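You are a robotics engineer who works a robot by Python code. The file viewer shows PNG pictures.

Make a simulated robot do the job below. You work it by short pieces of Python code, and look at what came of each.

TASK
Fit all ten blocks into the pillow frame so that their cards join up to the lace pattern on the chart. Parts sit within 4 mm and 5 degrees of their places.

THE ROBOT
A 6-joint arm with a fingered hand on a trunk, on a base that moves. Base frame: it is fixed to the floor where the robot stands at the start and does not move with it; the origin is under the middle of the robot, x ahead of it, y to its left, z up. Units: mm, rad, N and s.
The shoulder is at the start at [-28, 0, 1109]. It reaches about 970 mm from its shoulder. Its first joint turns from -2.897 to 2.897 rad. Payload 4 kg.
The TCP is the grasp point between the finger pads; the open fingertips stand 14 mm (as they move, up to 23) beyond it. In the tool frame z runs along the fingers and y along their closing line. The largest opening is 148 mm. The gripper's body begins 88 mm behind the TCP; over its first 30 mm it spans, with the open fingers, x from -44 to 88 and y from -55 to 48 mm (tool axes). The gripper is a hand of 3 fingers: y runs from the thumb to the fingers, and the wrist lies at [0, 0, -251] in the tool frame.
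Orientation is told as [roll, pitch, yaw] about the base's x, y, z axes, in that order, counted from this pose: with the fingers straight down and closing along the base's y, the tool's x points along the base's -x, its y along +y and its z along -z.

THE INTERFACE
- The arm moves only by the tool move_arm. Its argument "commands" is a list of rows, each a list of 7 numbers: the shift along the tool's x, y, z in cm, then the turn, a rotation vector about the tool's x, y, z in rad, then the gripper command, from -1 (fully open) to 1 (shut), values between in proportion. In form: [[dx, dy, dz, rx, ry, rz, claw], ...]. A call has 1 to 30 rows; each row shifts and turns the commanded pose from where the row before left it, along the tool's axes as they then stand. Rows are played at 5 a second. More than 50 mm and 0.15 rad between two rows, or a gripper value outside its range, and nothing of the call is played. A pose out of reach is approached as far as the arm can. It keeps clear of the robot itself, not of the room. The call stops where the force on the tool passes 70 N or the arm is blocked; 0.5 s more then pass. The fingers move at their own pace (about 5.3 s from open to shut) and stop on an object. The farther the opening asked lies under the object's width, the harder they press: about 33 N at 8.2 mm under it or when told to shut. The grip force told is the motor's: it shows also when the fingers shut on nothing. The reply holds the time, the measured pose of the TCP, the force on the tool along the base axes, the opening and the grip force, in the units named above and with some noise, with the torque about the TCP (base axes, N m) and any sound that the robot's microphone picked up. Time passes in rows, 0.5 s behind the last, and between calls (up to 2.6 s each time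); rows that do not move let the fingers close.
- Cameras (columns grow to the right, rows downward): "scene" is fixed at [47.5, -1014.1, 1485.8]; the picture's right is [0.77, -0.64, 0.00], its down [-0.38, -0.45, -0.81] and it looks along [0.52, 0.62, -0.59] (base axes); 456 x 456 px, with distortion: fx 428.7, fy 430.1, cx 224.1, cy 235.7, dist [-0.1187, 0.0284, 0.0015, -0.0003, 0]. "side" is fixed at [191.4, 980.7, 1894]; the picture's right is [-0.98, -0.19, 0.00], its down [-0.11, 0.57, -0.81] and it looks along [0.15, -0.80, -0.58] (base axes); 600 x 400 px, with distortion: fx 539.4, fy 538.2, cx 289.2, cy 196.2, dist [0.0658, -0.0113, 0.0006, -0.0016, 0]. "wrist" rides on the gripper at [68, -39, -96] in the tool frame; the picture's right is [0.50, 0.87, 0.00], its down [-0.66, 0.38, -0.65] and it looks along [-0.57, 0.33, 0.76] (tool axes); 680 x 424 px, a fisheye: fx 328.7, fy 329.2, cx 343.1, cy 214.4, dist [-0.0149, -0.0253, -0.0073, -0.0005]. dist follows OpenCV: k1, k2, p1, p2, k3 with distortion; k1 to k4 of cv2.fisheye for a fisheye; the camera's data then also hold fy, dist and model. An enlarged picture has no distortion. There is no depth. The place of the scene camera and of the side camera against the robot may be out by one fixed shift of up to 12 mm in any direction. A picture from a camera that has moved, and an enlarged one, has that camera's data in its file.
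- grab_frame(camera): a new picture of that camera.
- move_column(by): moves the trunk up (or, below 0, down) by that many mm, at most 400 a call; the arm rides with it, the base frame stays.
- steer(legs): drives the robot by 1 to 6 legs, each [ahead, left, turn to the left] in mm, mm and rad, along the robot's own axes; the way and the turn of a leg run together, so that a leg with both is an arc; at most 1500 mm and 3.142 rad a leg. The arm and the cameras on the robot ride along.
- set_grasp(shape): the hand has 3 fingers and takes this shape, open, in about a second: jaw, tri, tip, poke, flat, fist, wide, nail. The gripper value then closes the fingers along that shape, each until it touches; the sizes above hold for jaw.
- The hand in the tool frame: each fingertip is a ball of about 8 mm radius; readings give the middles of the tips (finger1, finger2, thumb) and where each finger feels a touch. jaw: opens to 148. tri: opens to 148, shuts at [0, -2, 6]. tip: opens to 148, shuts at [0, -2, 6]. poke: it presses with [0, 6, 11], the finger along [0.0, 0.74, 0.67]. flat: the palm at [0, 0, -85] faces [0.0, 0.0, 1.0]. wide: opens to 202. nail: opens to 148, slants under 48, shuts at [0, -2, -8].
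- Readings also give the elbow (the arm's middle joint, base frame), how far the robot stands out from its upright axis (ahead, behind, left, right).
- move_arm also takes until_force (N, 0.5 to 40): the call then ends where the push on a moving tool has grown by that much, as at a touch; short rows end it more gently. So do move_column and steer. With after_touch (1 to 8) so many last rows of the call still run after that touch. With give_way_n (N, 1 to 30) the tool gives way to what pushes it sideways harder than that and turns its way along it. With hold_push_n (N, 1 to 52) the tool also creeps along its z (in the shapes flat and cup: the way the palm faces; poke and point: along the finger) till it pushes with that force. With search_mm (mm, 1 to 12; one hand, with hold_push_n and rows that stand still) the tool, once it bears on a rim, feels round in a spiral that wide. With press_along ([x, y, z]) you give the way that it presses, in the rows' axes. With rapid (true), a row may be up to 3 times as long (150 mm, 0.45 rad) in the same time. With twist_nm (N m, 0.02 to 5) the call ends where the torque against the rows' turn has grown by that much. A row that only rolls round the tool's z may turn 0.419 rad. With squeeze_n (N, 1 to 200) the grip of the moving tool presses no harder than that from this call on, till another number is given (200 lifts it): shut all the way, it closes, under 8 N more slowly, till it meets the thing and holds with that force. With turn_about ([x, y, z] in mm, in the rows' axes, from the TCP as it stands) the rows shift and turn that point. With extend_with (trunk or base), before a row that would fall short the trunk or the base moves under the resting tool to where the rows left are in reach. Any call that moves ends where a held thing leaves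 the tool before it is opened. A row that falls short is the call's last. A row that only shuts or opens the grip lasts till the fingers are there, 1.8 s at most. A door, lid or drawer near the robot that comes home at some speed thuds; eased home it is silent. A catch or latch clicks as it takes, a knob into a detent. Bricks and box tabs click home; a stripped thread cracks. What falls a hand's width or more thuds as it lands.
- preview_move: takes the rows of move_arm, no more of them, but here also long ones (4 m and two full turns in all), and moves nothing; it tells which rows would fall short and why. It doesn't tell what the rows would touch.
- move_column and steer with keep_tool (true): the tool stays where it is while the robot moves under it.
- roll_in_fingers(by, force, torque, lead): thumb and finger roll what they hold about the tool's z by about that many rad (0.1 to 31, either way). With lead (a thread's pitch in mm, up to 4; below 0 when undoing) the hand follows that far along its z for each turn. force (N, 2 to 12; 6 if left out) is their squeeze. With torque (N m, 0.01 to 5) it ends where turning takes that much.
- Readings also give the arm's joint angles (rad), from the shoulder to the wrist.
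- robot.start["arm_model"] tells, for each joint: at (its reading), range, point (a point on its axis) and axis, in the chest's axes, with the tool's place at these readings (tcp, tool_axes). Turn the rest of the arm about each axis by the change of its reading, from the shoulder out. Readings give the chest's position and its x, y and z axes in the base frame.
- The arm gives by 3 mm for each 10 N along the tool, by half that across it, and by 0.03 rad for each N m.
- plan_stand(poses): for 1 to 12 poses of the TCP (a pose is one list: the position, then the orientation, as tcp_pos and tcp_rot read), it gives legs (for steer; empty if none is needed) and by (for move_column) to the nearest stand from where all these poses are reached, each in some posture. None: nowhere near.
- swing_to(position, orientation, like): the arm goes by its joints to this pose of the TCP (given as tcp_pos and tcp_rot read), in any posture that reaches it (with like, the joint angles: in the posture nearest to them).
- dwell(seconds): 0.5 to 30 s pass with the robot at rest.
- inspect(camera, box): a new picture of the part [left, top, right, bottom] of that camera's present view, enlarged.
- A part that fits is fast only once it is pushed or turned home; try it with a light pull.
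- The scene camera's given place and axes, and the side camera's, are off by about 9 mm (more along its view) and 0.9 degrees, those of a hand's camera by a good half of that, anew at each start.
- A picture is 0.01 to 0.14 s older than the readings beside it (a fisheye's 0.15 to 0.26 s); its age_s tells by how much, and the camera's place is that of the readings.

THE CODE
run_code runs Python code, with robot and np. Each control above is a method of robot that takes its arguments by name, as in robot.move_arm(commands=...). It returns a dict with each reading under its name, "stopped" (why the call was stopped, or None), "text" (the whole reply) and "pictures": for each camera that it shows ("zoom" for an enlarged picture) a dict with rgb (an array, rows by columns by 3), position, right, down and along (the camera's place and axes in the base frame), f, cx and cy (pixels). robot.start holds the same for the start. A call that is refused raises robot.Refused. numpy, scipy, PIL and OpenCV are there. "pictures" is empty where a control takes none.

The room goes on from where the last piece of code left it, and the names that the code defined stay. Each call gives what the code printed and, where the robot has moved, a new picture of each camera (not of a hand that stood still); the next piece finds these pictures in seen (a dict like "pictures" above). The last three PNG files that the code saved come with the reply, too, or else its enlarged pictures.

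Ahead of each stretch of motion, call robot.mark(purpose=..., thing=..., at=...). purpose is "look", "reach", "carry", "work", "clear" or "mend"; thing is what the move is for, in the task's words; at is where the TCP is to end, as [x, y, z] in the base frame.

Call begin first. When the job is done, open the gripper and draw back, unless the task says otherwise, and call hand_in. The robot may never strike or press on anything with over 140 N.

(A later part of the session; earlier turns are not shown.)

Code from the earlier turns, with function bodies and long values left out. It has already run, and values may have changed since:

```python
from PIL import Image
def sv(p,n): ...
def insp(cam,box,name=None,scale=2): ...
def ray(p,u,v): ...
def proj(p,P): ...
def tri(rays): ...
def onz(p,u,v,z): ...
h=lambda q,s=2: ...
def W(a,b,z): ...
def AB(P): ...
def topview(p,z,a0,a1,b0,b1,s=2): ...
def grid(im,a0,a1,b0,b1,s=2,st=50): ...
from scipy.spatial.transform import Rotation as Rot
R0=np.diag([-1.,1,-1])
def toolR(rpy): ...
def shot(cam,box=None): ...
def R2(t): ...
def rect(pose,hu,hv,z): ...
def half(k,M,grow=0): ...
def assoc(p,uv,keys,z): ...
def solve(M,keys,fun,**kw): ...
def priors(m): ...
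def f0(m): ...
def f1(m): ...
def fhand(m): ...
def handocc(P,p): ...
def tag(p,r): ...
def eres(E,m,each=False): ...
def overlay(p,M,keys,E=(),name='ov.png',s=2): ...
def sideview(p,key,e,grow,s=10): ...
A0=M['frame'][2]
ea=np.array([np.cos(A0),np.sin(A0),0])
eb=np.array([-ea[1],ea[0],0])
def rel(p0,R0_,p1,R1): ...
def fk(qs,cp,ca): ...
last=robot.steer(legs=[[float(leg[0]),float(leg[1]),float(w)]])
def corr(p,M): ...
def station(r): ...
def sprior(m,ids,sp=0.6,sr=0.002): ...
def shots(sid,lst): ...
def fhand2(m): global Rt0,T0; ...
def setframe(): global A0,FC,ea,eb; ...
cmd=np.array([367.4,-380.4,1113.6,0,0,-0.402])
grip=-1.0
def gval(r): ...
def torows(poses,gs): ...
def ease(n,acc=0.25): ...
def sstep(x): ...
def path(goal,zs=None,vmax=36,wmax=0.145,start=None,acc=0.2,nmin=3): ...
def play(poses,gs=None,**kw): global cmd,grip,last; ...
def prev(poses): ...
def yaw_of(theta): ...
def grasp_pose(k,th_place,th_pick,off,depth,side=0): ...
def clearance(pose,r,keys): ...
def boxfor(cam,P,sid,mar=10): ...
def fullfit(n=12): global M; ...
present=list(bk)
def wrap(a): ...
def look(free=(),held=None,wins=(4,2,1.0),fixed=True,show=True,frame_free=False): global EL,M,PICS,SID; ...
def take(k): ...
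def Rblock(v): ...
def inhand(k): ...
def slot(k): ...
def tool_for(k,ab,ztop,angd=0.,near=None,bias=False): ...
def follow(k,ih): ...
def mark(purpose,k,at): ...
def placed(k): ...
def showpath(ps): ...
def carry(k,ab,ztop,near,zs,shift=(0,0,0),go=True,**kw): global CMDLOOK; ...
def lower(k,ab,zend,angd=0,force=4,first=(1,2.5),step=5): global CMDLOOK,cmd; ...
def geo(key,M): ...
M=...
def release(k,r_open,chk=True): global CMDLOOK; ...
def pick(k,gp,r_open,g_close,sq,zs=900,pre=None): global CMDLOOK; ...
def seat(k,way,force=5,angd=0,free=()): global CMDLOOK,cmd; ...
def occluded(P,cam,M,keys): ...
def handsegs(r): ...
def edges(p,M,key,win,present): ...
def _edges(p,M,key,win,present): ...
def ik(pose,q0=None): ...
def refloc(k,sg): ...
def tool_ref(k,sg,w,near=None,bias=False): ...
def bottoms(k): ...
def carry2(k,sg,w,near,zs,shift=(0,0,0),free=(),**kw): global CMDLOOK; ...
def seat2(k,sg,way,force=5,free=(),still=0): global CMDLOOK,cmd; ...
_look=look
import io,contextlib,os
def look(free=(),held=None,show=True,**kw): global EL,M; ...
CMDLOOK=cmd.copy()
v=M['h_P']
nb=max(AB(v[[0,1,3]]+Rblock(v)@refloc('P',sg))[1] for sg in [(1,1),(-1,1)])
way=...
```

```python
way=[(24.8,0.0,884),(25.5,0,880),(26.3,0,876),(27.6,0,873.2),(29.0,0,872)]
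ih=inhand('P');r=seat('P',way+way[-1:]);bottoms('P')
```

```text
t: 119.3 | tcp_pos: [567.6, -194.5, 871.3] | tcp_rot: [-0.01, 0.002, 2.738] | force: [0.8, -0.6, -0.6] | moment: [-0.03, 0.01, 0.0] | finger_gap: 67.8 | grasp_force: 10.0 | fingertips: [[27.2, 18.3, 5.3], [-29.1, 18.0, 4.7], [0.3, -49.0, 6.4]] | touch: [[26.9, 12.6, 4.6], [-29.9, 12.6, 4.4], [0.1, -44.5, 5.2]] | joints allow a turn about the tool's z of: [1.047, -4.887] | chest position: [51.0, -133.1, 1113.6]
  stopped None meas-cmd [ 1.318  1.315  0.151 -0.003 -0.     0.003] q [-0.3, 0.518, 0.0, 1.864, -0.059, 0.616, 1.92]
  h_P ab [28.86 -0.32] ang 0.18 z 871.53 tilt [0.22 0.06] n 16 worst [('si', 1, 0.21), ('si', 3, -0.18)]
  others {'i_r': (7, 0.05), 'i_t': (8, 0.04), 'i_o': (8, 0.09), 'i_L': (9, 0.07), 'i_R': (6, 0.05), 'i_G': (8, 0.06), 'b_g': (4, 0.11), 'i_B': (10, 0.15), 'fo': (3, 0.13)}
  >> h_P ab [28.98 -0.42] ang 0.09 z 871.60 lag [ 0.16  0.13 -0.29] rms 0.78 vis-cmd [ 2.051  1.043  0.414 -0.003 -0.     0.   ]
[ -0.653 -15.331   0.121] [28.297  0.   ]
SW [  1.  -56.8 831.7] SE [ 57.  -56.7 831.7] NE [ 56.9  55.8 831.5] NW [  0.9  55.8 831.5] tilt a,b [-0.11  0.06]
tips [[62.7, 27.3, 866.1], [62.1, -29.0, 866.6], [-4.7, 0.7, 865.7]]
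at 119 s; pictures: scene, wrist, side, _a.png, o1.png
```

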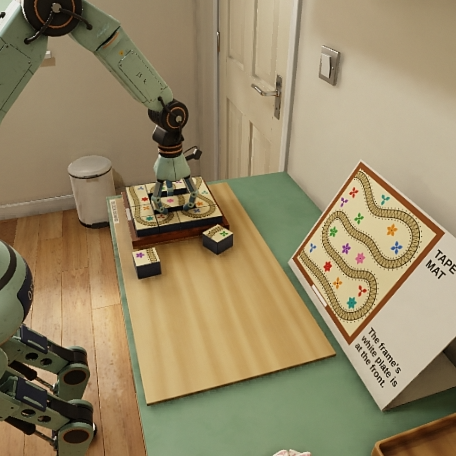

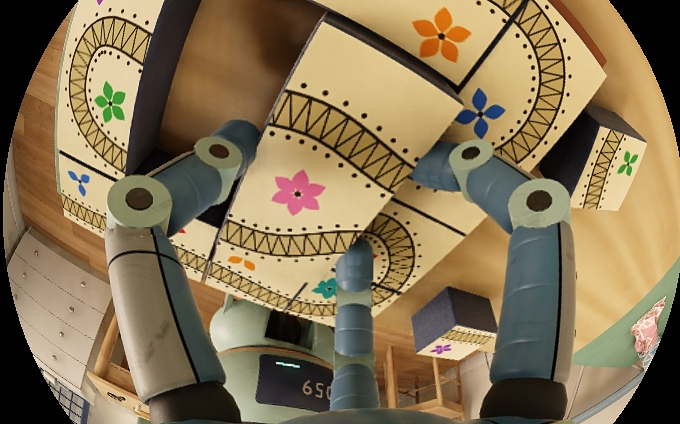

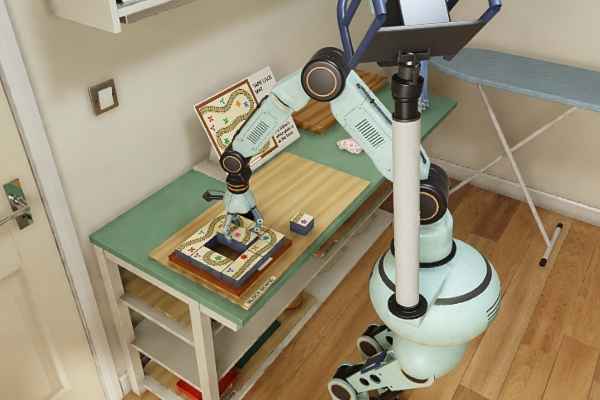

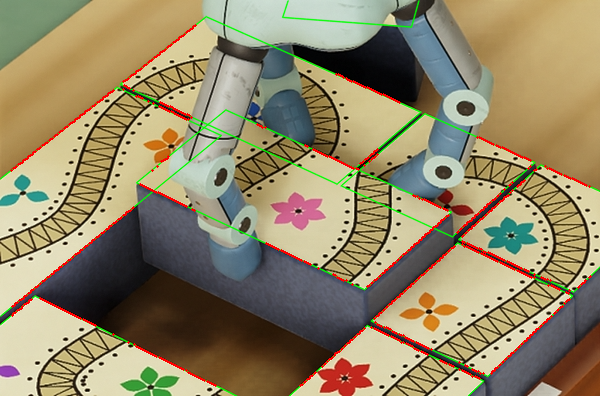

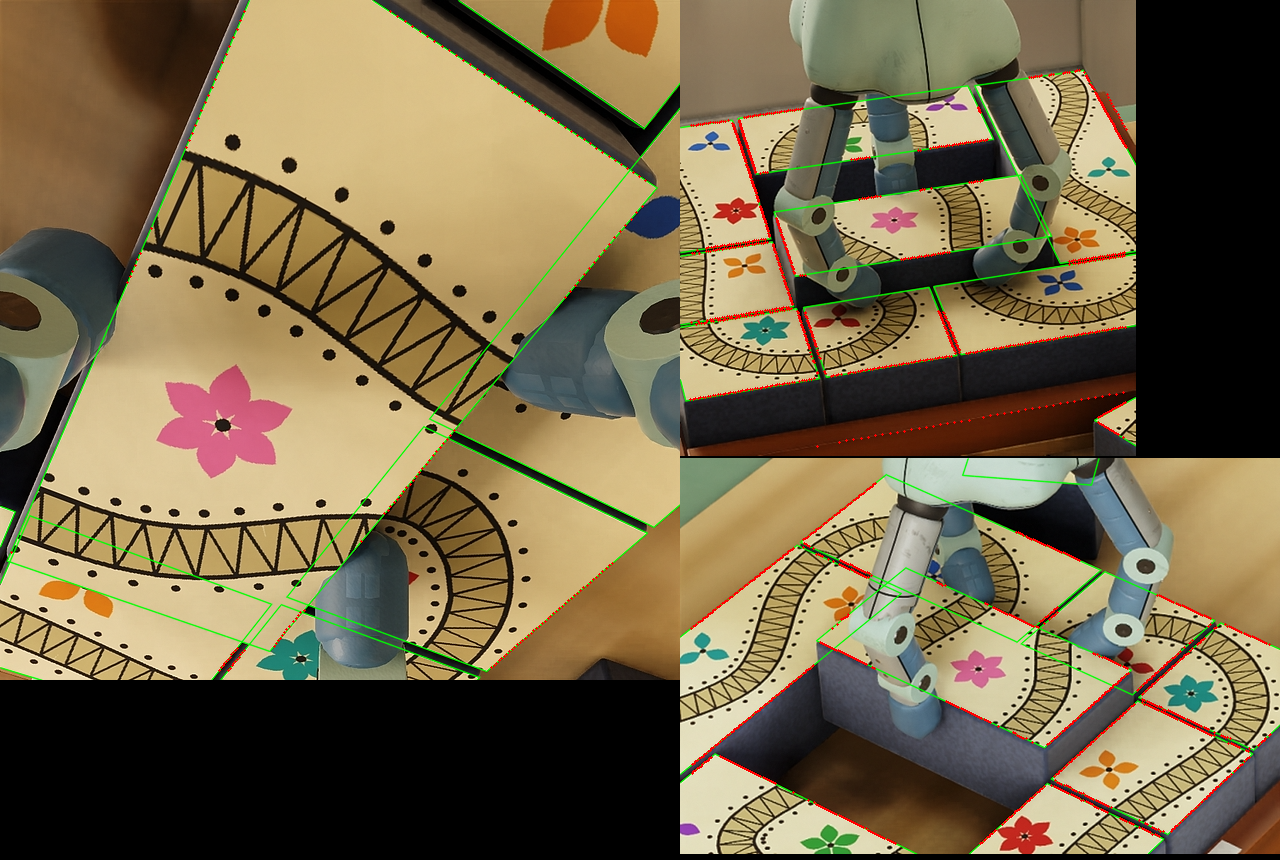

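```python
r=release('P',54);bottoms('P')
for th in (0,-90,-180,90):
    gp=grasp_pose('g',th,th-62.6,3,5.5);print(th,clearance(gp,46,present))
```

```text
t: 120.6 | tcp_pos: [567.8, -194.5, 871.6] | tcp_rot: [-0.01, 0.002, 2.738] | force: [-0.2, 0.3, -0.1] | mean force: [0.21, 0.19, -0.02] | moment: [-0.03, 0.03, -0.03] | finger_gap: 93.1 | grasp_force: 0.0 | fingertips: [[47.1, 26.8, 6.3], [-47.3, 27.3, 5.8], [0.0, -55.0, 5.5]] | joints allow a turn about the tool's z of: [1.047, -4.887] | chest position: [51.0, -133.1, 1113.6]
  stopped None meas-cmd [ 1.518  1.315  0.451 -0.003 -0.     0.003] q [-0.3, 0.518, 0.0, 1.864, -0.059, 0.616, 1.92]
  h_P ab [26.82  0.34] ang 0.89 z 857.02 tilt [ 0.04 -0.11] n 16 worst [('sc', 1, -0.28), ('sc', 3, 0.17)]
  others {'i_B': (13, 0.15), 'i_L': (12, 0.09), 'i_r': (12, 0.11), 'i_t': (9, 0.09), 'i_o': (10, 0.12), 'i_R': (7, 0.13), 'i_G': (8, 0.11), 'b_g': (4, 0.13), 'fo': (4, 0.18)}
  >> h_P ab [26.76  0.24] ang 0.82 z 857.14 lag [-0.02 -0.12 -0.4 ] rms 0.79 vis-cmd [ 1.99   1.108  0.77  -0.003  0.001  0.001]
SW [ -0.4 -56.5 817.2] SE [ 55.5 -55.7 817.1] NE [ 53.9  56.9 817.1] NW [ -2.   56.1 817.1] tilt a,b [-0.02  0.02]
tips [[71.2, 47.1, 865.5], [71.3, -47.3, 865.7], [-10.8, 0.4, 867.0]]
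0 [[(0.4, 'frame'), (4.1, 'b_g')], [(4.1, 'b_g'), (62.5, 'frame')], [(7.3, 'b_g'), (59.0, 'frame')]]
-90 [[(4.1, 'b_g'), (44.1, 'frame')], [(4.1, 'b_g'), (80.5, 'frame')], [(3.9, 'frame'), (7.3, 'b_g')]]
-180 [[(4.1, 'b_g'), (86.3, 'frame')], [(4.1, 'b_g'), (16.7, 'frame')], [(7.3, 'b_g'), (20.1, 'frame')]]
90 [[(4.1, 'b_g'), (34.7, 'frame')], [(1.8, 'frame'), (4.1, 'b_g')], [(7.3, 'b_g'), (77.2, 'frame')]]
at 121 s; pictures: scene, wrist, side, _a.png, o1.png
```

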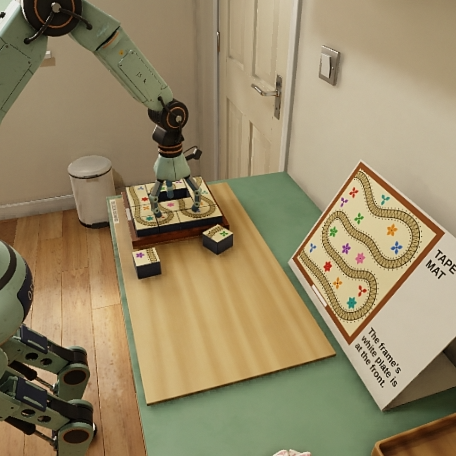

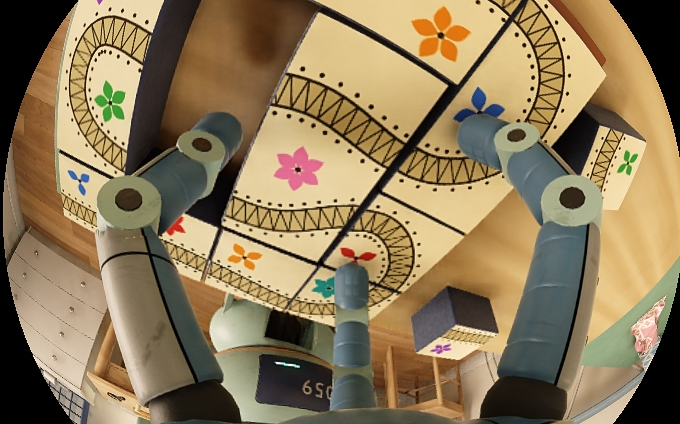

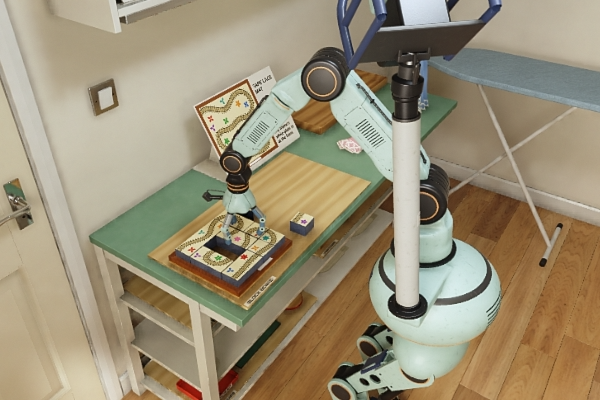

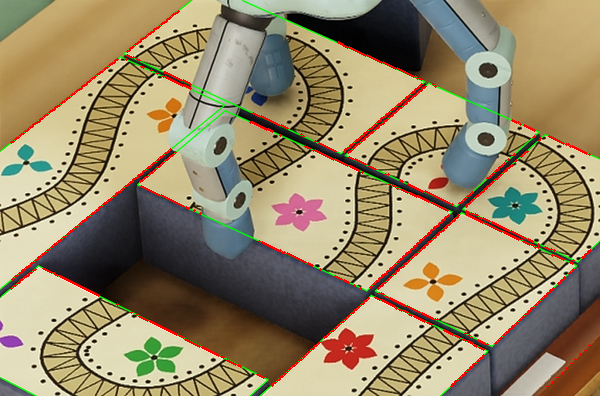

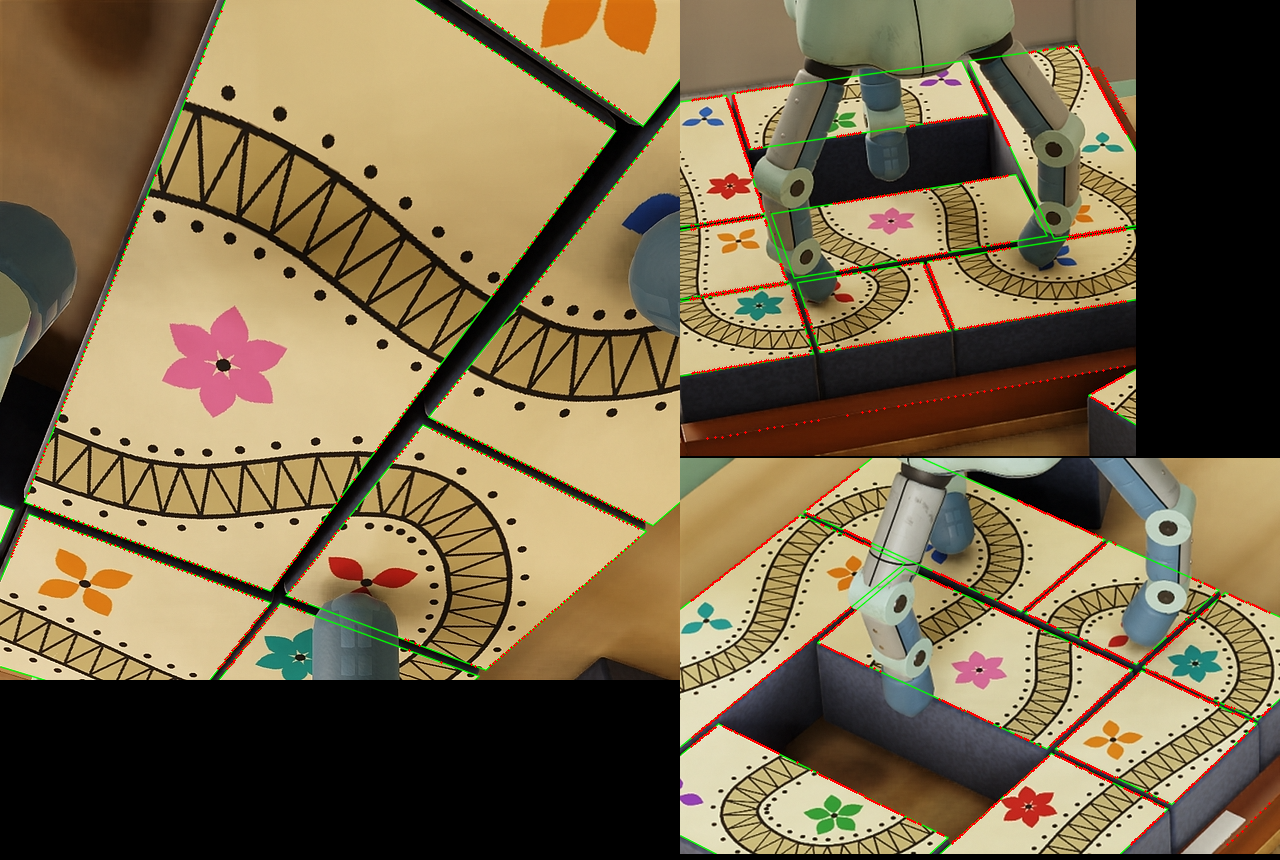

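```python
def thumb_pose(a,b,z,tb):
    Rt=Rot.from_rotvec(np.radians(tb)*eb).as_matrix()@toolR(M['s_%d'%SID][3:]);e=Rot.from_matrix(Rt@R0).as_euler('xyz');e[2]=cmd[5]+wrap(e[2]-cmd[5])
    d=M['s_%d'%SID]-CMDLOOK;d[5]=wrap(d[5])
    return np.r_[W(a,b,z)-Rt@np.array([0,-55,5.7]),e]-d
ps=[thumb_pose(*w) for w in [(-12,0.5,868,-1.5),(-15,1,865,-5),(-17,2,859,-9),(-17,3,852.5,-13),(-15.5,3,848,-15.5),(-13,3,847,-16)]]
push=[thumb_pose(a,3,847,-16) for a in (-11,-9.5,-8.3,-7.2,-6.2,-5.4)]
for p_ in ps+push[-1:]: print([np.r_[AB(P),P[2]].round(0).tolist() for P in p_[:3]+np.array(last['fingertips'])@toolR(p_[3:]).T])
prev(ps+push)
mark('work','P',push[-1])
r=play(ps,grip)
if r['stopped'] is None and 'touch' not in r:
    r=play(push,grip,until_force=4)
    if r['stopped']:
        d=(push[-1]-ps[-1])[:3];t=np.clip((np.array(r['tcp_pos'])-[1.4,1.3,0.4]-ps[-1][:3])@d/(d@d),0,1);cmd=ps[-1]+(push[-1]-ps[-1])*t;print(t)
M['i_P']=np.r_[W(28.8,0.2,0)[:2],A0]
look(free=['i_P'],wins=(2,1,0.6))
```

```text
[[72.0, 46.0, 868.0], [72.0, -49.0, 868.0], [-10.0, -1.0, 867.0]]
[[69.0, 46.0, 870.0], [69.0, -48.0, 870.0], [-13.0, -0.0, 864.0]]
[[66.0, 47.0, 870.0], [66.0, -47.0, 870.0], [-15.0, 1.0, 858.0]]
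[[65.0, 48.0, 869.0], [65.0, -46.0, 869.0], [-15.0, 2.0, 852.0]]
[[66.0, 48.0, 868.0], [66.0, -46.0, 868.0], [-14.0, 2.0, 847.0]]
[[68.0, 48.0, 868.0], [68.0, -46.0, 868.0], [-11.0, 2.0, 846.0]]
[[76.0, 48.0, 868.0], [76.0, -46.0, 868.0], [-4.0, 2.0, 846.0]]
12 rows: every row is in reach
t: 122.0 | tcp_pos: [572.0, -191.3, 866.8] | tcp_rot: [0.269, 0.008, 2.737] | force: [0.2, 0.2, -0.5] | moment: [0.02, 0.0, -0.01] | finger_gap: 93.0 | grasp_force: 0.1 | fingertips: [[47.1, 26.8, 6.3], [-47.3, 27.3, 5.8], [-0.1, -54.1, 6.3]] | joints allow a turn about the tool's z of: [0.698, -5.236] | chest position: [50.9, -133.1, 1113.6]
  stopped None meas-cmd [ 1.028  0.24   0.472 -0.003  0.005  0.001] q [-0.438, 0.602, 0.0, 1.758, -0.433, 0.808, 2.339]
t: 123.7 | tcp_pos: [567.9, -196.0, 866.8] | tcp_rot: [0.269, 0.008, 2.737] | force: [2.1, 1.8, 0.2] | moment: [0.01, -0.01, -0.05] | finger_gap: 92.9 | grasp_force: 0.2 | fingertips: [[47.1, 26.8, 6.3], [-47.3, 27.3, 5.8], [-0.1, -54.8, 5.0]] | touch: [-, -, [-0.3, -49.1, 6.9]] | joints allow a turn about the tool's z of: [0.698, -5.236] | chest position: [51.1, -133.0, 1113.6]
  stopped None meas-cmd [-0.104  2.536  0.472 -0.003  0.005  0.001] q [-0.426, 0.595, 0.0, 1.773, -0.436, 0.798, 2.332]
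edges 98 rms 0.77 vis-cmd [ 1.291  1.925 -0.28  -0.003  0.006 -0.   ]
  i_P ab [29.35  0.04] ang 0.09  n 16 worst [('wr', 0, -0.21), ('wr', 1, -0.1)]
  others {'b_p': (1, 0.07), 'i_B': (14, 0.13), 'i_L': (13, 0.05), 'i_r': (12, 0.1), 'i_t': (10, 0.08), 'i_o': (9, 0.09), 'i_G': (7, 0.09), 'b_g': (6, 0.08), 'fo': (4, 0.19), 'i_R': (6, 0.07)}
at 124 s; pictures: scene, wrist, side, o1.png
```

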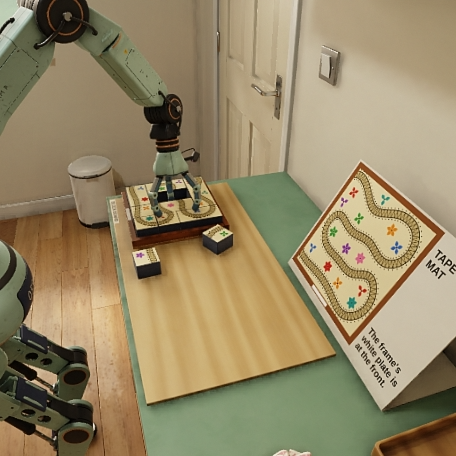

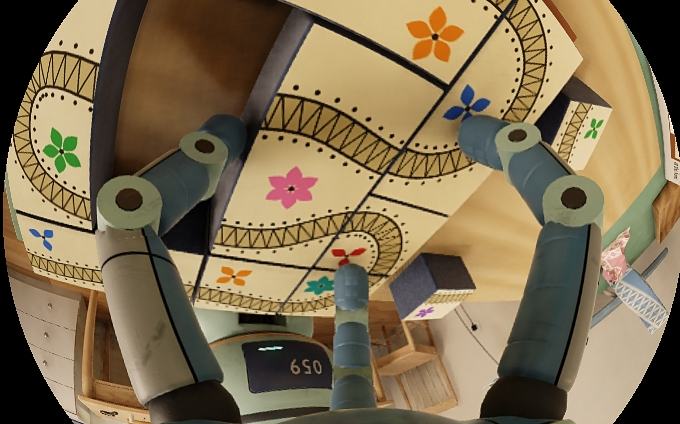

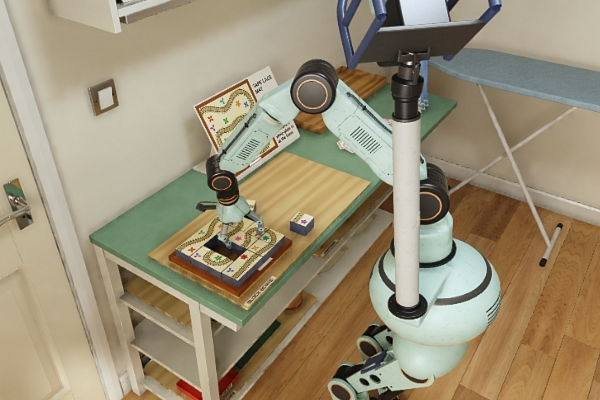

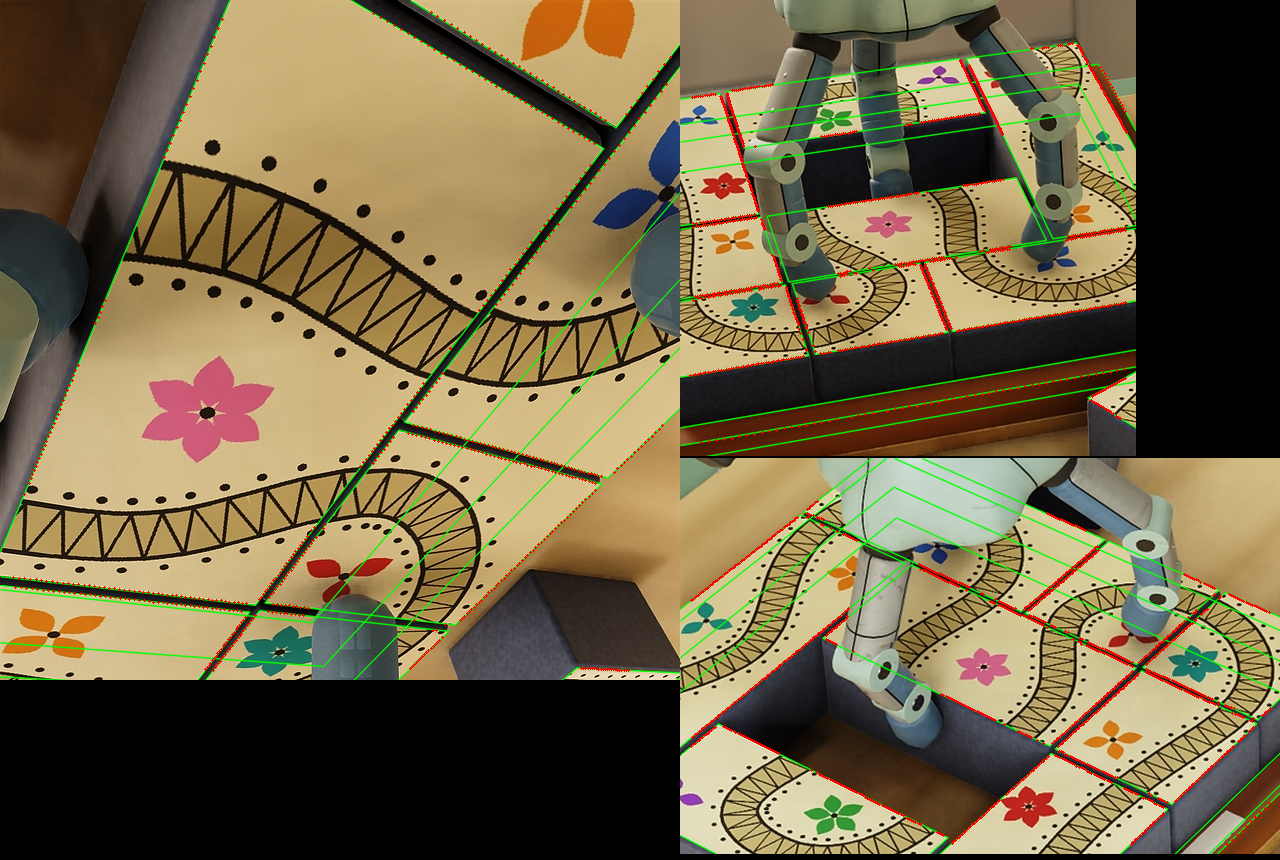

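```python
def pick(k,gp,r_open,g_close,sq,zs=900,pre=None):
    global CMDLOOK
    ps=path(gp,zs=zs,vmax=38,acc=0.25,start=pre)
    if pre is not None: ps=np.vstack([pre,ps])
    prev(ps);q=None
    for p_ in ps: q=ik(p_,q);assert abs(q[6])<2.9
    n0=3+(pre is not None);gs=[grip]*n0+[gval(r_open)]*(len(ps)-n0)
    mark('reach',k,gp);r=play(ps,gs)
    look(free=['b_'+k],show=False);cl=clearance(M['s_%d'%SID],r_open,present);print(cl)
    if r['stopped'] is None and abs(r['force'][2])<3.5 and 'touch' not in r:
        r=play([gp],g_close,squeeze_n=sq)
        take(k);look(held='h_'+k,wins=(7,3,1));CMDLOOK=cmd.copy();print(inhand(k));bottoms(k)
gp=grasp_pose('g',-180,-243,3,5.2);gp[:2]-=[1.6,0.5];print(clearance(gp,47,present))
pre=cmd.copy();pre[:3]+=-6*ea+[0,0,1]
pick('g',gp,47,gval(30),12,zs=912,pre=pre)
```

```text
[[(5.4, 'b_g'), (88.5, 'frame')], [(4.6, 'b_g'), (17.3, 'frame')], [(6.6, 'b_g'), (20.8, 'frame')]]
16 rows: every row is in reach
t: 127.3 | tcp_pos: [589.4, -344.2, 849.9] | tcp_rot: [0.002, 0.002, 1.649] | force: [0.1, -0.1, 0.1] | moment: [-0.03, 0.0, -0.02] | finger_gap: 78.0 | grasp_force: 0.0 | fingertips: [[41.5, 22.9, 6.4], [-41.3, 24.4, 6.5], [-0.5, -46.9, 6.7]] | joints allow a turn about the tool's z of: [0.175, -5.585] | chest position: [51.0, -133.0, 1113.6]
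  stopped None meas-cmd [ 1.188  2.552 -0.027  0.002  0.002  0.001] q [-0.03, 0.66, 0.0, 1.632, -0.01, 0.703, 2.698]
edges 26 rms 1.14 vis-cmd [2.028 0.501 0.243 0.004 0.003 0.002]
  b_g ab [174.14  81.64] ang -62.47  n 15 worst [('si', 0, 0.31), ('si', 2, -0.3)]
  others {'i_B': (6, 0.07), 'fo': (2, 0.07), 'i_L': (1, 0.06), 'i_r': (2, 0.32)}
[[(5.0, 'b_g'), (87.3, 'frame')], [(5.0, 'b_g'), (16.3, 'frame')], [(8.8, 'b_g'), (19.6, 'frame')]]
t: 128.3 | tcp_pos: [589.4, -344.3, 849.5] | tcp_rot: [0.002, 0.002, 1.649] | force: [0.5, 0.5, -0.3] | mean force: [-0.07, 0.14, 0.23] | moment: [0.01, -0.02, 0.02] | finger_gap: 59.8 | grasp_force: 12.6 | fingertips: [[33.6, 18.7, 5.6], [-32.9, 18.5, 5.1], [-0.2, -35.4, 4.8]] | touch: [[28.5, 18.2, 5.0], [-28.0, 17.6, 5.0], [-0.9, -29.2, 4.1]] | joints allow a turn about the tool's z of: [0.175, -5.585] | chest position: [51.0, -133.1, 1113.6]
  stopped None meas-cmd [ 1.188  2.452 -0.427  0.002  0.002  0.001] q [-0.03, 0.661, 0.0, 1.632, -0.01, 0.702, 2.698]
  h_g ab [174.12  81.06] ang -62.39 z 849.92 tilt [0.08 0.16] n 13 worst [('si', 3, -0.25), ('sc', 3, 0.15)]
  others {'i_B': (7, 0.04), 'fo': (2, 0.11), 'i_P': (1, 0.02), 'i_L': (1, 0.06), 'i_r': (2, 0.32)}
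  >> h_g ab [174.07  81.16] ang -62.40 z 849.89 lag [-0.04  0.02 -0.02] rms 1.03 vis-cmd [ 2.155  0.541 -0.011  0.002  0.002  0.002]
(array([-0.202, -1.89 ,  0.023]), array([[ 0.001,  1.   ,  0.004],
       [ 1.   , -0.001,  0.001],
       [ 0.001,  0.004, -1.   ]]))
SW [136.2  92.9 809.9] SE [162.2  43.3 810. ] NE [211.8  69.2 809.9] NW [185.9 118.9 809.8] tilt a,b [-0.11  0.07]
tips [[213.6, 78.5, 844.4], [154.5, 48.0, 844.8], [158.6, 110.9, 845.0]]
at 128 s; pictures: scene, wrist, side, _a.png, o1.png
```

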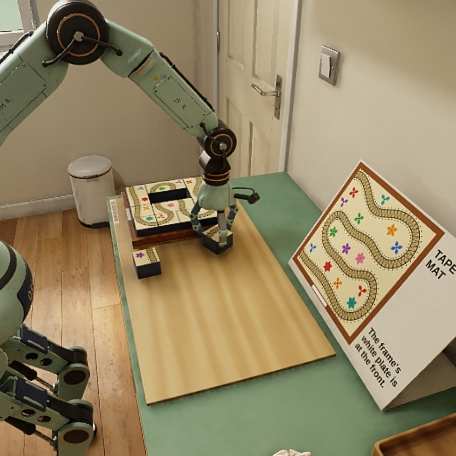

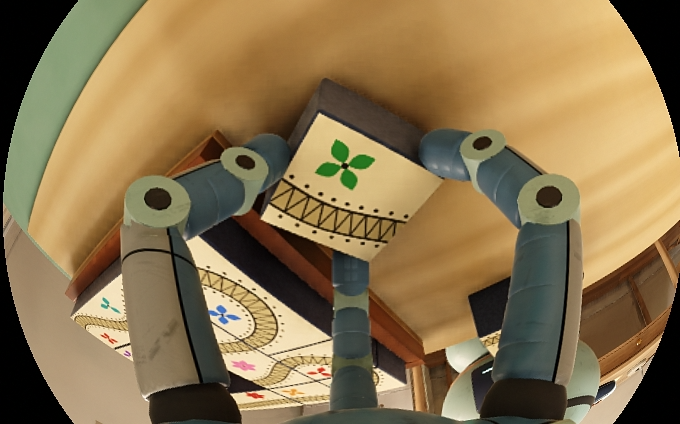

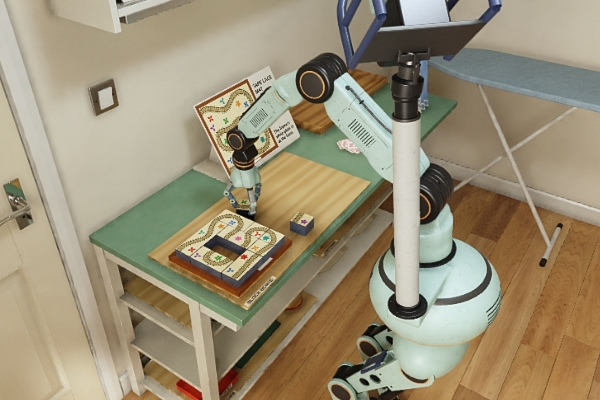

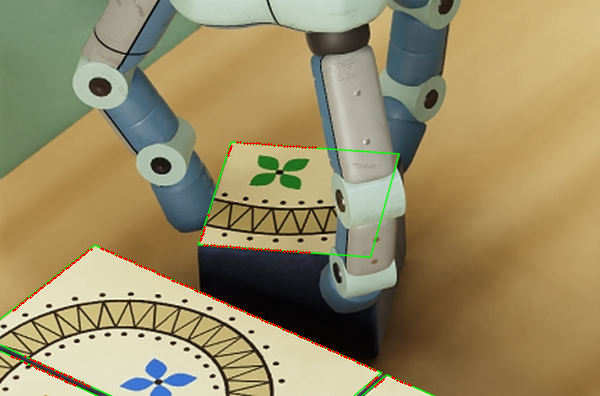

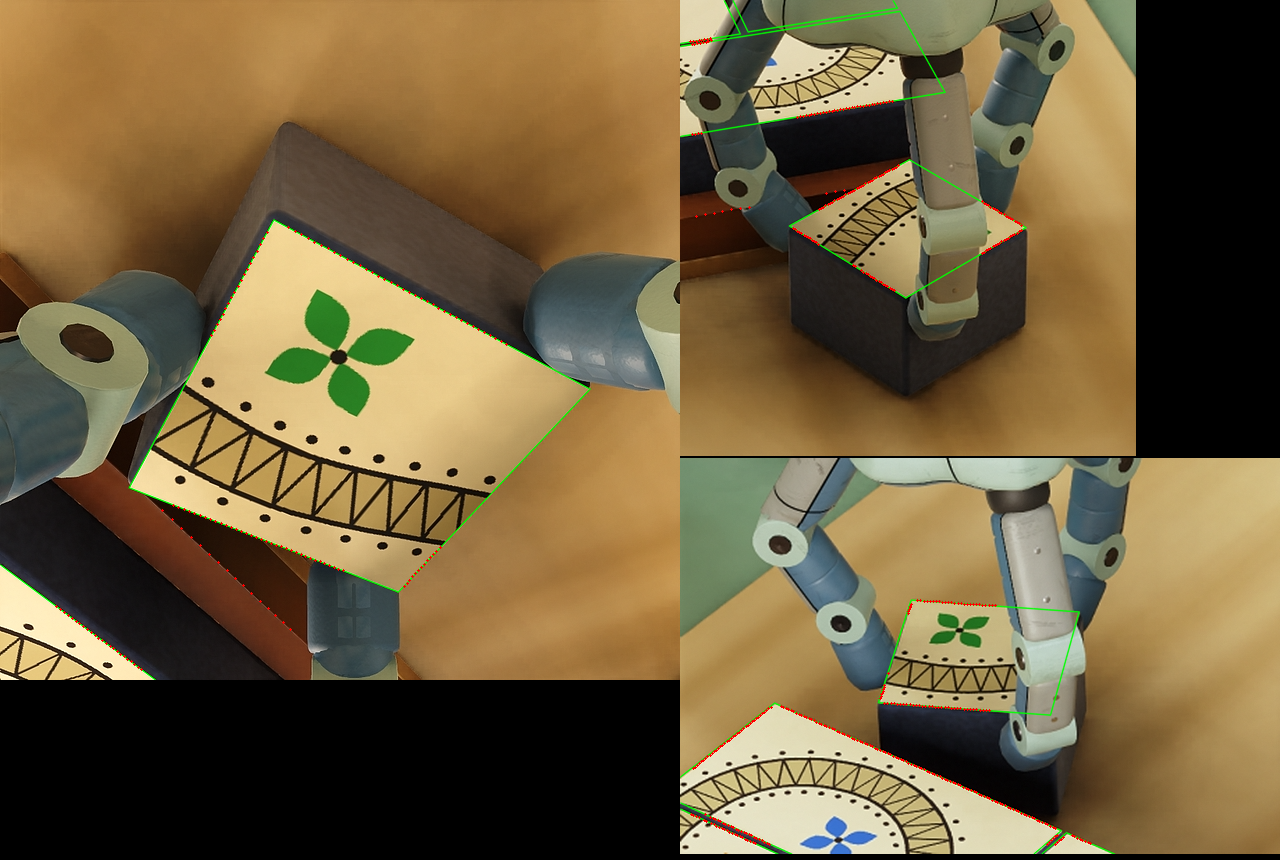

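```python
carry2('g',(0,0),(-27.2,24,861.5,0,0),-180,924,shift=(0,1.4,0),vmax=34,wmax=0.12,acc=0.3,free=['i_P','i_G'])
```

```text
18 rows: every row is in reach
t: 132.0 | tcp_pos: [617.7, -139.3, 902.2] | tcp_rot: [-0.005, 0.004, 2.737] | force: [-0.4, 0.9, -0.2] | moment: [0.01, 0.0, 0.0] | finger_gap: 59.1 | grasp_force: 12.1 | fingertips: [[32.9, 19.2, 5.9], [-33.5, 19.2, 5.4], [-0.2, -34.2, 5.0]] | touch: [[28.0, 18.3, 5.7], [-28.3, 18.6, 5.8], [0.3, -28.5, 5.5]] | joints allow a turn about the tool's z of: [0.873, -5.061] | chest position: [51.2, -133.1, 1113.6]
  stopped None meas-cmd [-0.006  0.177  0.675 -0.006 -0.    -0.002] q [-0.424, 0.56, 0.0, 1.67, -0.084, 0.771, 2.053]
  i_P ab [29.22  0.08] ang 0.28  n 10 worst [('sc', 1, -0.35), ('sc', 3, 0.31)]
  i_G ab [-85.41  -0.1 ] ang -0.1  n 13 worst [('si', 1, 0.33), ('si', 3, -0.26)]
  h_g ab [-27.68  23.66] ang -0.03 z 902.37 tilt [0.63 0.3 ] n 13 worst [('sc', 1, 0.97), ('sc', 3, -0.73)]
  others {'i_B': (10, 0.16), 'i_L': (14, 0.06), 'i_r': (12, 0.16), 'i_t': (10, 0.09), 'i_o': (11, 0.08), 'i_R': (10, 0.04), 'fo': (7, 0.16)}
  >> h_g ab [-27.62  24.45] ang -0.13 z 901.87 lag [-0.38  0.42  1.19] rms 0.87 vis-cmd [ 1.35   1.211  0.586 -0.007  0.004 -0.002]
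[-0.337 -0.102  0.241]
SW [-56.1  -3.5 862.1] SE [ -0.1  -3.6 861.6] NE [  0.1  52.4 861.6] NW [-55.9  52.5 862.1] tilt a,b [0.01 0.56]
tips [[-8.2, 57.7, 896.4], [-8.5, -8.7, 896.3], [-61.7, 24.7, 897.3]]
at 132 s; pictures: scene, wrist, side, _a.png, o1.png
```

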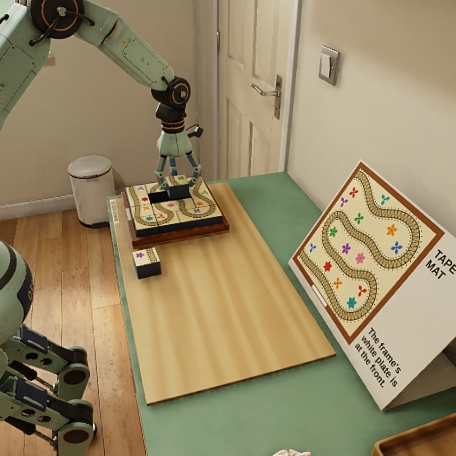

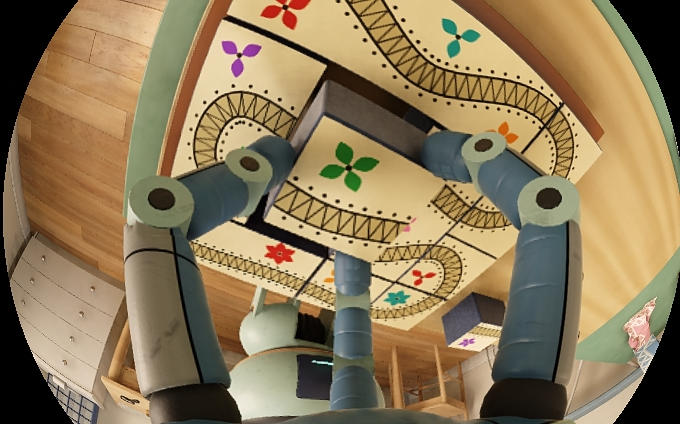

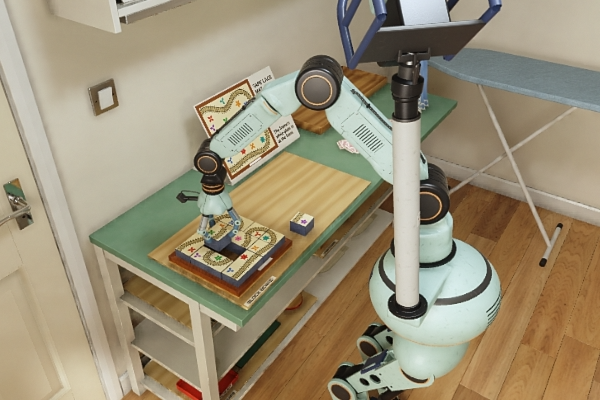

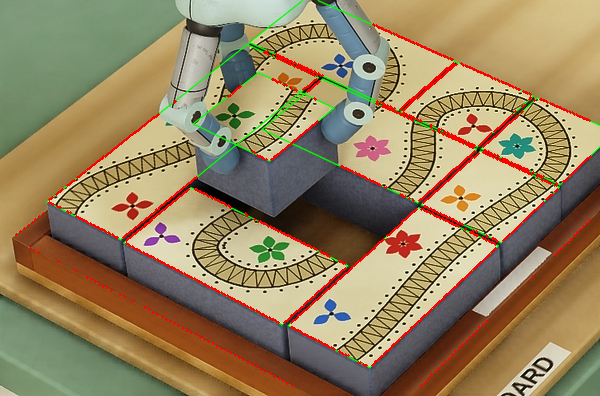

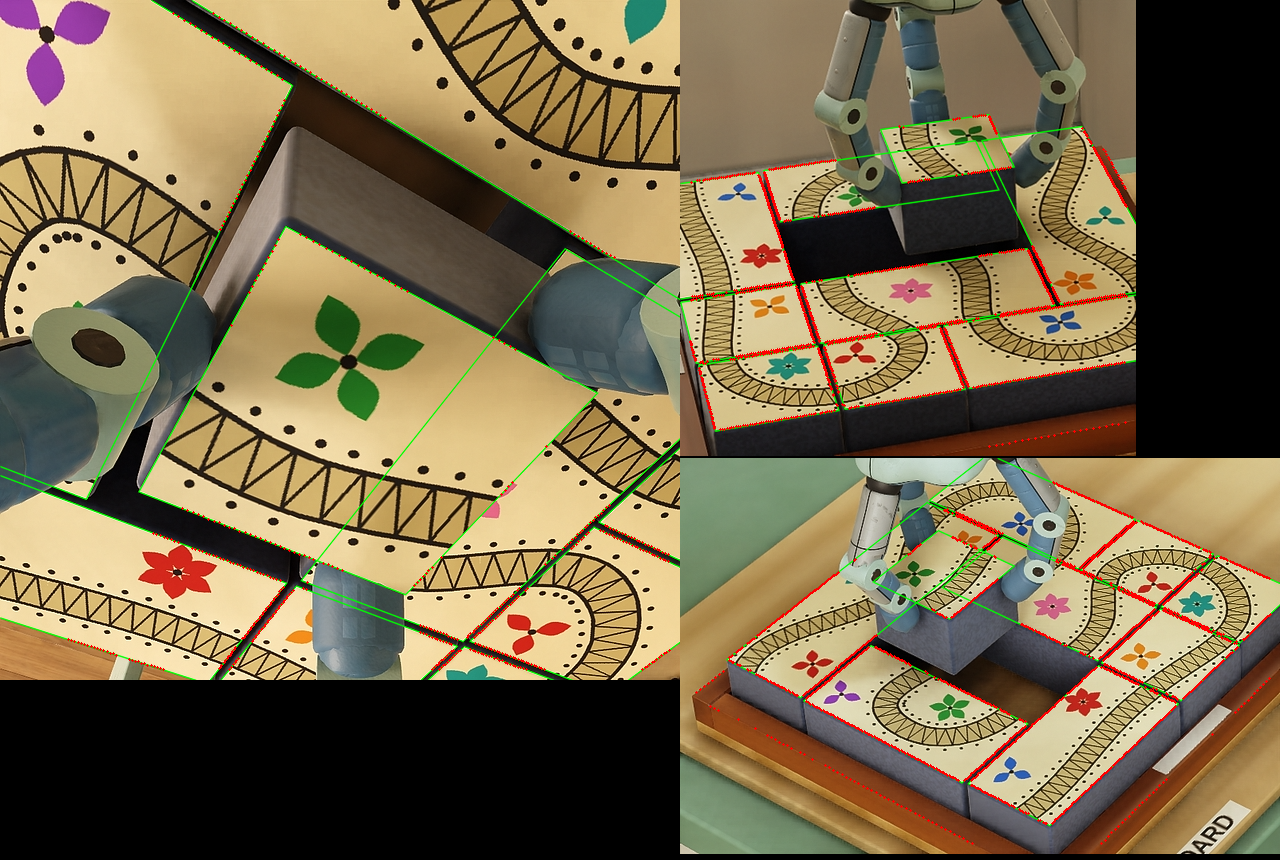

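```python
def shift(k,ds,force=3,free=()):
    global CMDLOOK,cmd
    import re
    ih=inhand(k);c0=cmd.copy();ps=[c0+np.r_[d[0]*ea+d[1]*eb+[0,0,d[2]],0,0,0] for d in ds]
    r=play(ps,grip,until_force=force)
    if r['stopped']:
        mm=re.search(r'row (\d+)',r['stopped'])
        if mm:
            i=min(int(mm.group(1))-1,len(ps)-1);a=ps[i-1] if i>0 else c0;b=ps[i];d=(b-a)[:3]
            t=np.clip((np.array(r['tcp_pos'])-a[:3])@d/(d@d+1e-9),-1.5,1);cmd=a+(b-a)*t;print('cmd reset, t',t)
    follow(k,ih);look(free=free,held='h_'+k);CMDLOOK=cmd.copy();print(inhand(k)[0]);bottoms(k)
    return r
r=shift('g',[(0,0,-2.5),(0,0,-5.5),(0,0,-8.5),(0,0,-10)])
```

```text
t: 133.1 | tcp_pos: [618.1, -137.9, 891.4] | tcp_rot: [0.003, 0.003, 2.738] | force: [0.0, 0.3, 0.0] | moment: [-0.02, 0.0, -0.02] | finger_gap: 59.1 | grasp_force: 12.2 | fingertips: [[33.4, 20.1, 5.7], [-32.6, 20.0, 5.2], [-0.2, -34.2, 5.0]] | touch: [[28.3, 19.9, 6.6], [-28.2, 19.9, 4.7], [0.4, -29.3, 4.4]] | joints allow a turn about the tool's z of: [0.873, -5.061] | chest position: [51.1, -133.1, 1113.6]
  stopped None meas-cmd [ 0.394  1.577 -0.125  0.002 -0.001 -0.001] q [-0.426, 0.579, 0.0, 1.669, -0.096, 0.761, 2.063]
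  h_g ab [-27.9   23.62] ang -0.31 z 892.33 tilt [0.22 0.35] n 14 worst [('wr', 1, 0.42), ('si', 3, 0.32)]
  others {'i_B': (9, 0.1), 'i_L': (14, 0.1), 'i_r': (4, 0.08), 'i_o': (4, 0.06), 'i_R': (4, 0.12), 'i_G': (10, 0.04), 'i_P': (10, 0.07), 'fo': (2, 0.2)}
  >> h_g ab [-28.    23.93] ang -0.20 z 892.09 lag [-0.03 -0.09  0.99] rms 0.68 vis-cmd [ 1.01   1.775  0.753  0.001  0.001 -0.003]
[-0.326 -0.104  0.184]
SW [-56.1  -4.1 852.2] SE [ -0.1  -4.3 852.1] NE [  0.1  51.7 852. ] NW [-55.9  51.9 852.1] tilt a,b [-0.12  0.06]
tips [[-7.7, 57.6, 886.8], [-8.0, -8.4, 887.0], [-62.1, 24.2, 887.2]]
at 133 s; pictures: scene, wrist, side, _a.png, o1.png
```

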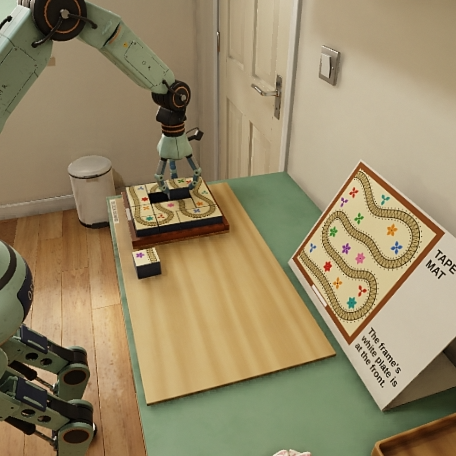

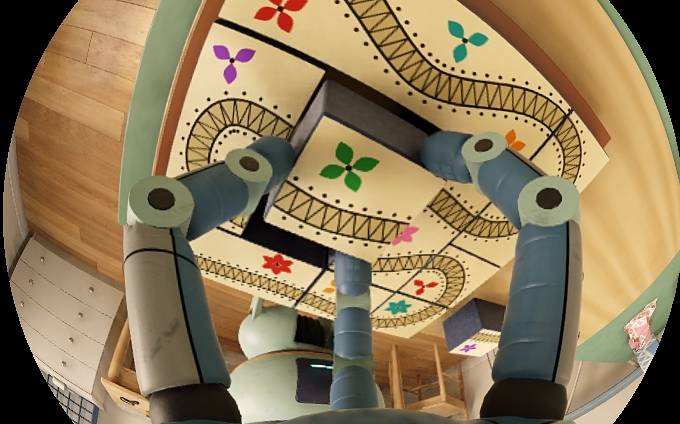

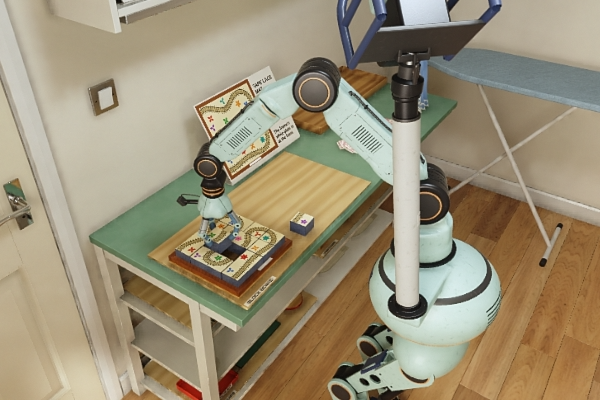

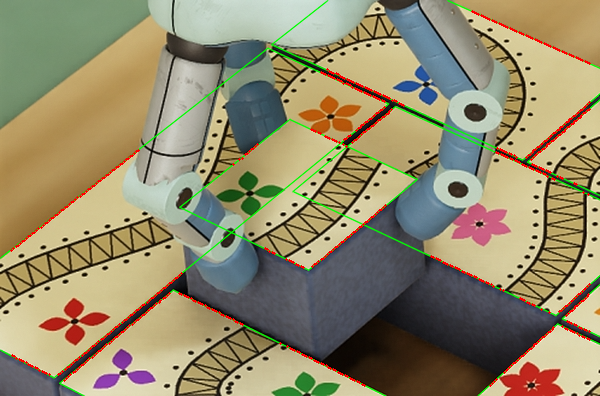

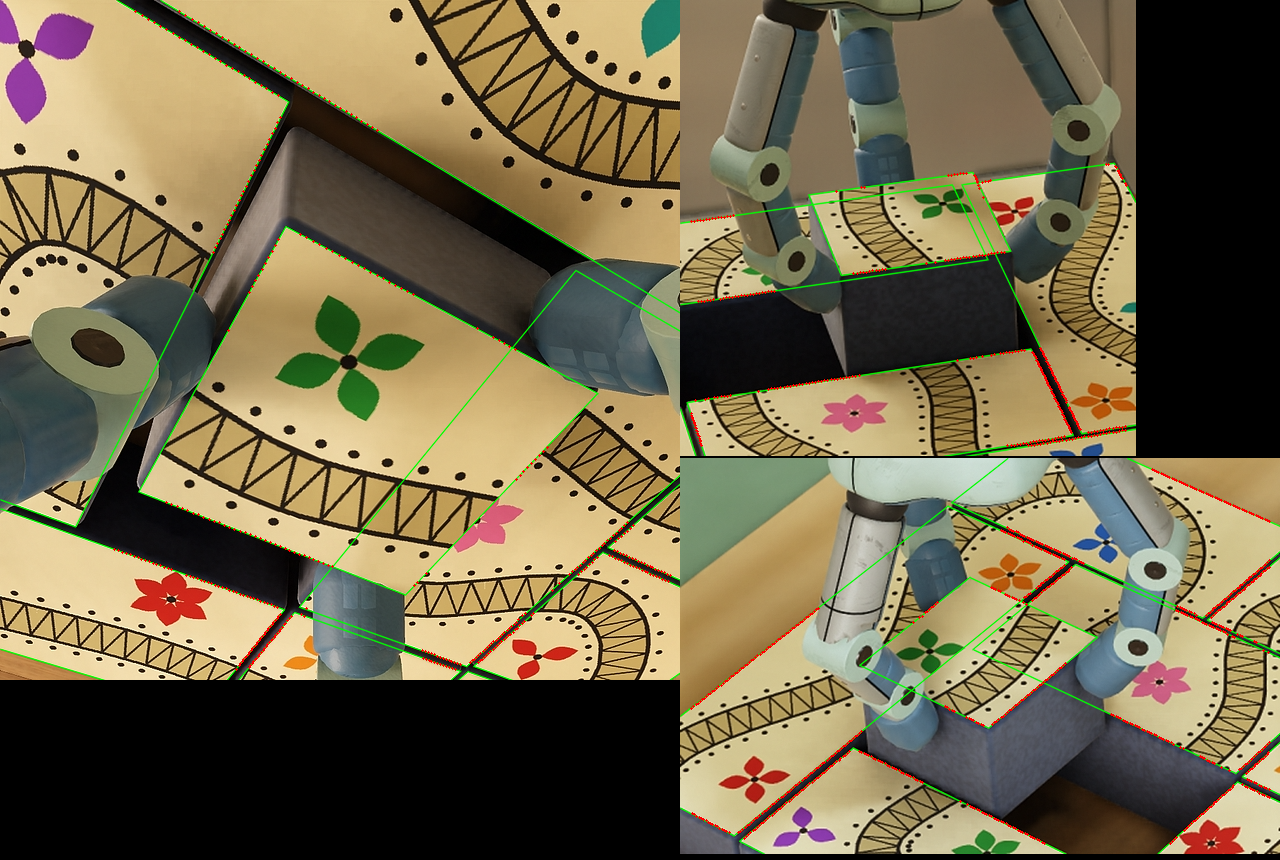

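```python
r=shift('g',[(0,0.5,-4),(0,1.5,-8.5),(0,2.5,-13),(0,3.5,-17),(0,4.6,-19.3),(0,5.4,-20),(0,5.4,-20)])
if M['h_g'][3]<874 and AB(M['h_g'])[1]>28.3:
    release('g',45);bottoms('g')
```

```text
t: 134.7 | tcp_pos: [622.5, -141.0, 872.7] | tcp_rot: [0.003, 0.003, 2.738] | force: [-0.1, 0.6, 0.1] | moment: [0.01, -0.01, 0.02] | finger_gap: 59.1 | grasp_force: 11.7 | fingertips: [[33.4, 20.1, 5.7], [-32.6, 20.0, 5.2], [-0.2, -34.2, 5.0]] | touch: [[28.3, 20.3, 6.5], [-27.8, 20.5, 4.8], [0.6, -28.8, 4.9]] | joints allow a turn about the tool's z of: [0.873, -5.061] | chest position: [50.9, -133.0, 1113.6]
  stopped None meas-cmd [-0.177  0.585  1.175  0.002 -0.001 -0.001] q [-0.417, 0.623, 0.0, 1.653, -0.096, 0.731, 2.058]
  h_g ab [-27.02  29.41] ang -0.21 z 871.86 tilt [ 0.43 -0.21] n 14 worst [('sc', 2, -0.28), ('sc', 1, -0.24)]
  others {'i_B': (10, 0.08), 'i_L': (15, 0.04), 'i_r': (6, 0.09), 'i_R': (3, 0.09), 'i_G': (12, 0.05), 'i_P': (8, 0.05), 'fo': (2, 0.12), 'i_o': (2, 0.09)}
  >> h_g ab [-27.08  29.27] ang -0.09 z 871.94 lag [-0.08 -0.21 -0.4 ] rms 0.57 vis-cmd [ 0.755  1.104  0.506  0.001  0.    -0.003]
[-0.408  0.104  0.087]
SW [-55.4   1.2 832.2] SE [  0.6   1.1 831.8] NE [  0.7  57.1 831.7] NW [-55.3  57.2 832.1] tilt a,b [-0.13  0.43]
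tips [[-6.9, 63.0, 866.5], [-7.3, -3.0, 866.7], [-61.4, 29.6, 866.9]]
t: 135.9 | tcp_pos: [622.7, -141.1, 872.8] | tcp_rot: [0.003, 0.003, 2.738] | force: [0.1, 0.0, 0.9] | mean force: [-0.09, 0.06, -0.06] | moment: [0.01, 0.0, 0.02] | finger_gap: 74.2 | grasp_force: 0.0 | fingertips: [[40.6, 23.0, 5.9], [-40.2, 22.8, 6.4], [-0.4, -44.0, 6.0]] | joints allow a turn about the tool's z of: [0.873, -5.061] | chest position: [51.0, -133.1, 1113.6]
  stopped None meas-cmd [ 0.023  0.485  1.275  0.002 -0.001 -0.001] q [-0.417, 0.623, 0.0, 1.653, -0.096, 0.731, 2.059]
  h_g ab [-27.04  29.21] ang -0.22 z 857.00 tilt [ 0.05 -0.08] n 17 worst [('sc', 1, -0.14), ('wr', 0, -0.09)]
  others {'i_B': (9, 0.08), 'i_L': (13, 0.06), 'i_r': (7, 0.08), 'i_R': (3, 0.06), 'i_G': (14, 0.03), 'i_P': (10, 0.1), 'fo': (2, 0.13), 'i_t': (1, 0.07), 'i_o': (2, 0.07)}
  >> h_g ab [-27.01  29.17] ang -0.24 z 857.05 lag [-0.13 -0.01 -0.38] rms 0.71 vis-cmd [ 0.969  0.952  0.604  0.002  0.001 -0.003]
SW [-55.1   1.3 817. ] SE [  0.9   1.1 817. ] NE [  1.1  57.1 817. ] NW [-54.9  57.3 817. ] tilt a,b [-0. -0.]
tips [[-3.9, 70.5, 866.5], [-4.5, -10.3, 865.6], [-71.1, 29.8, 866.0]]
at 136 s; pictures: scene, wrist, side, _a.png, o1.png
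```

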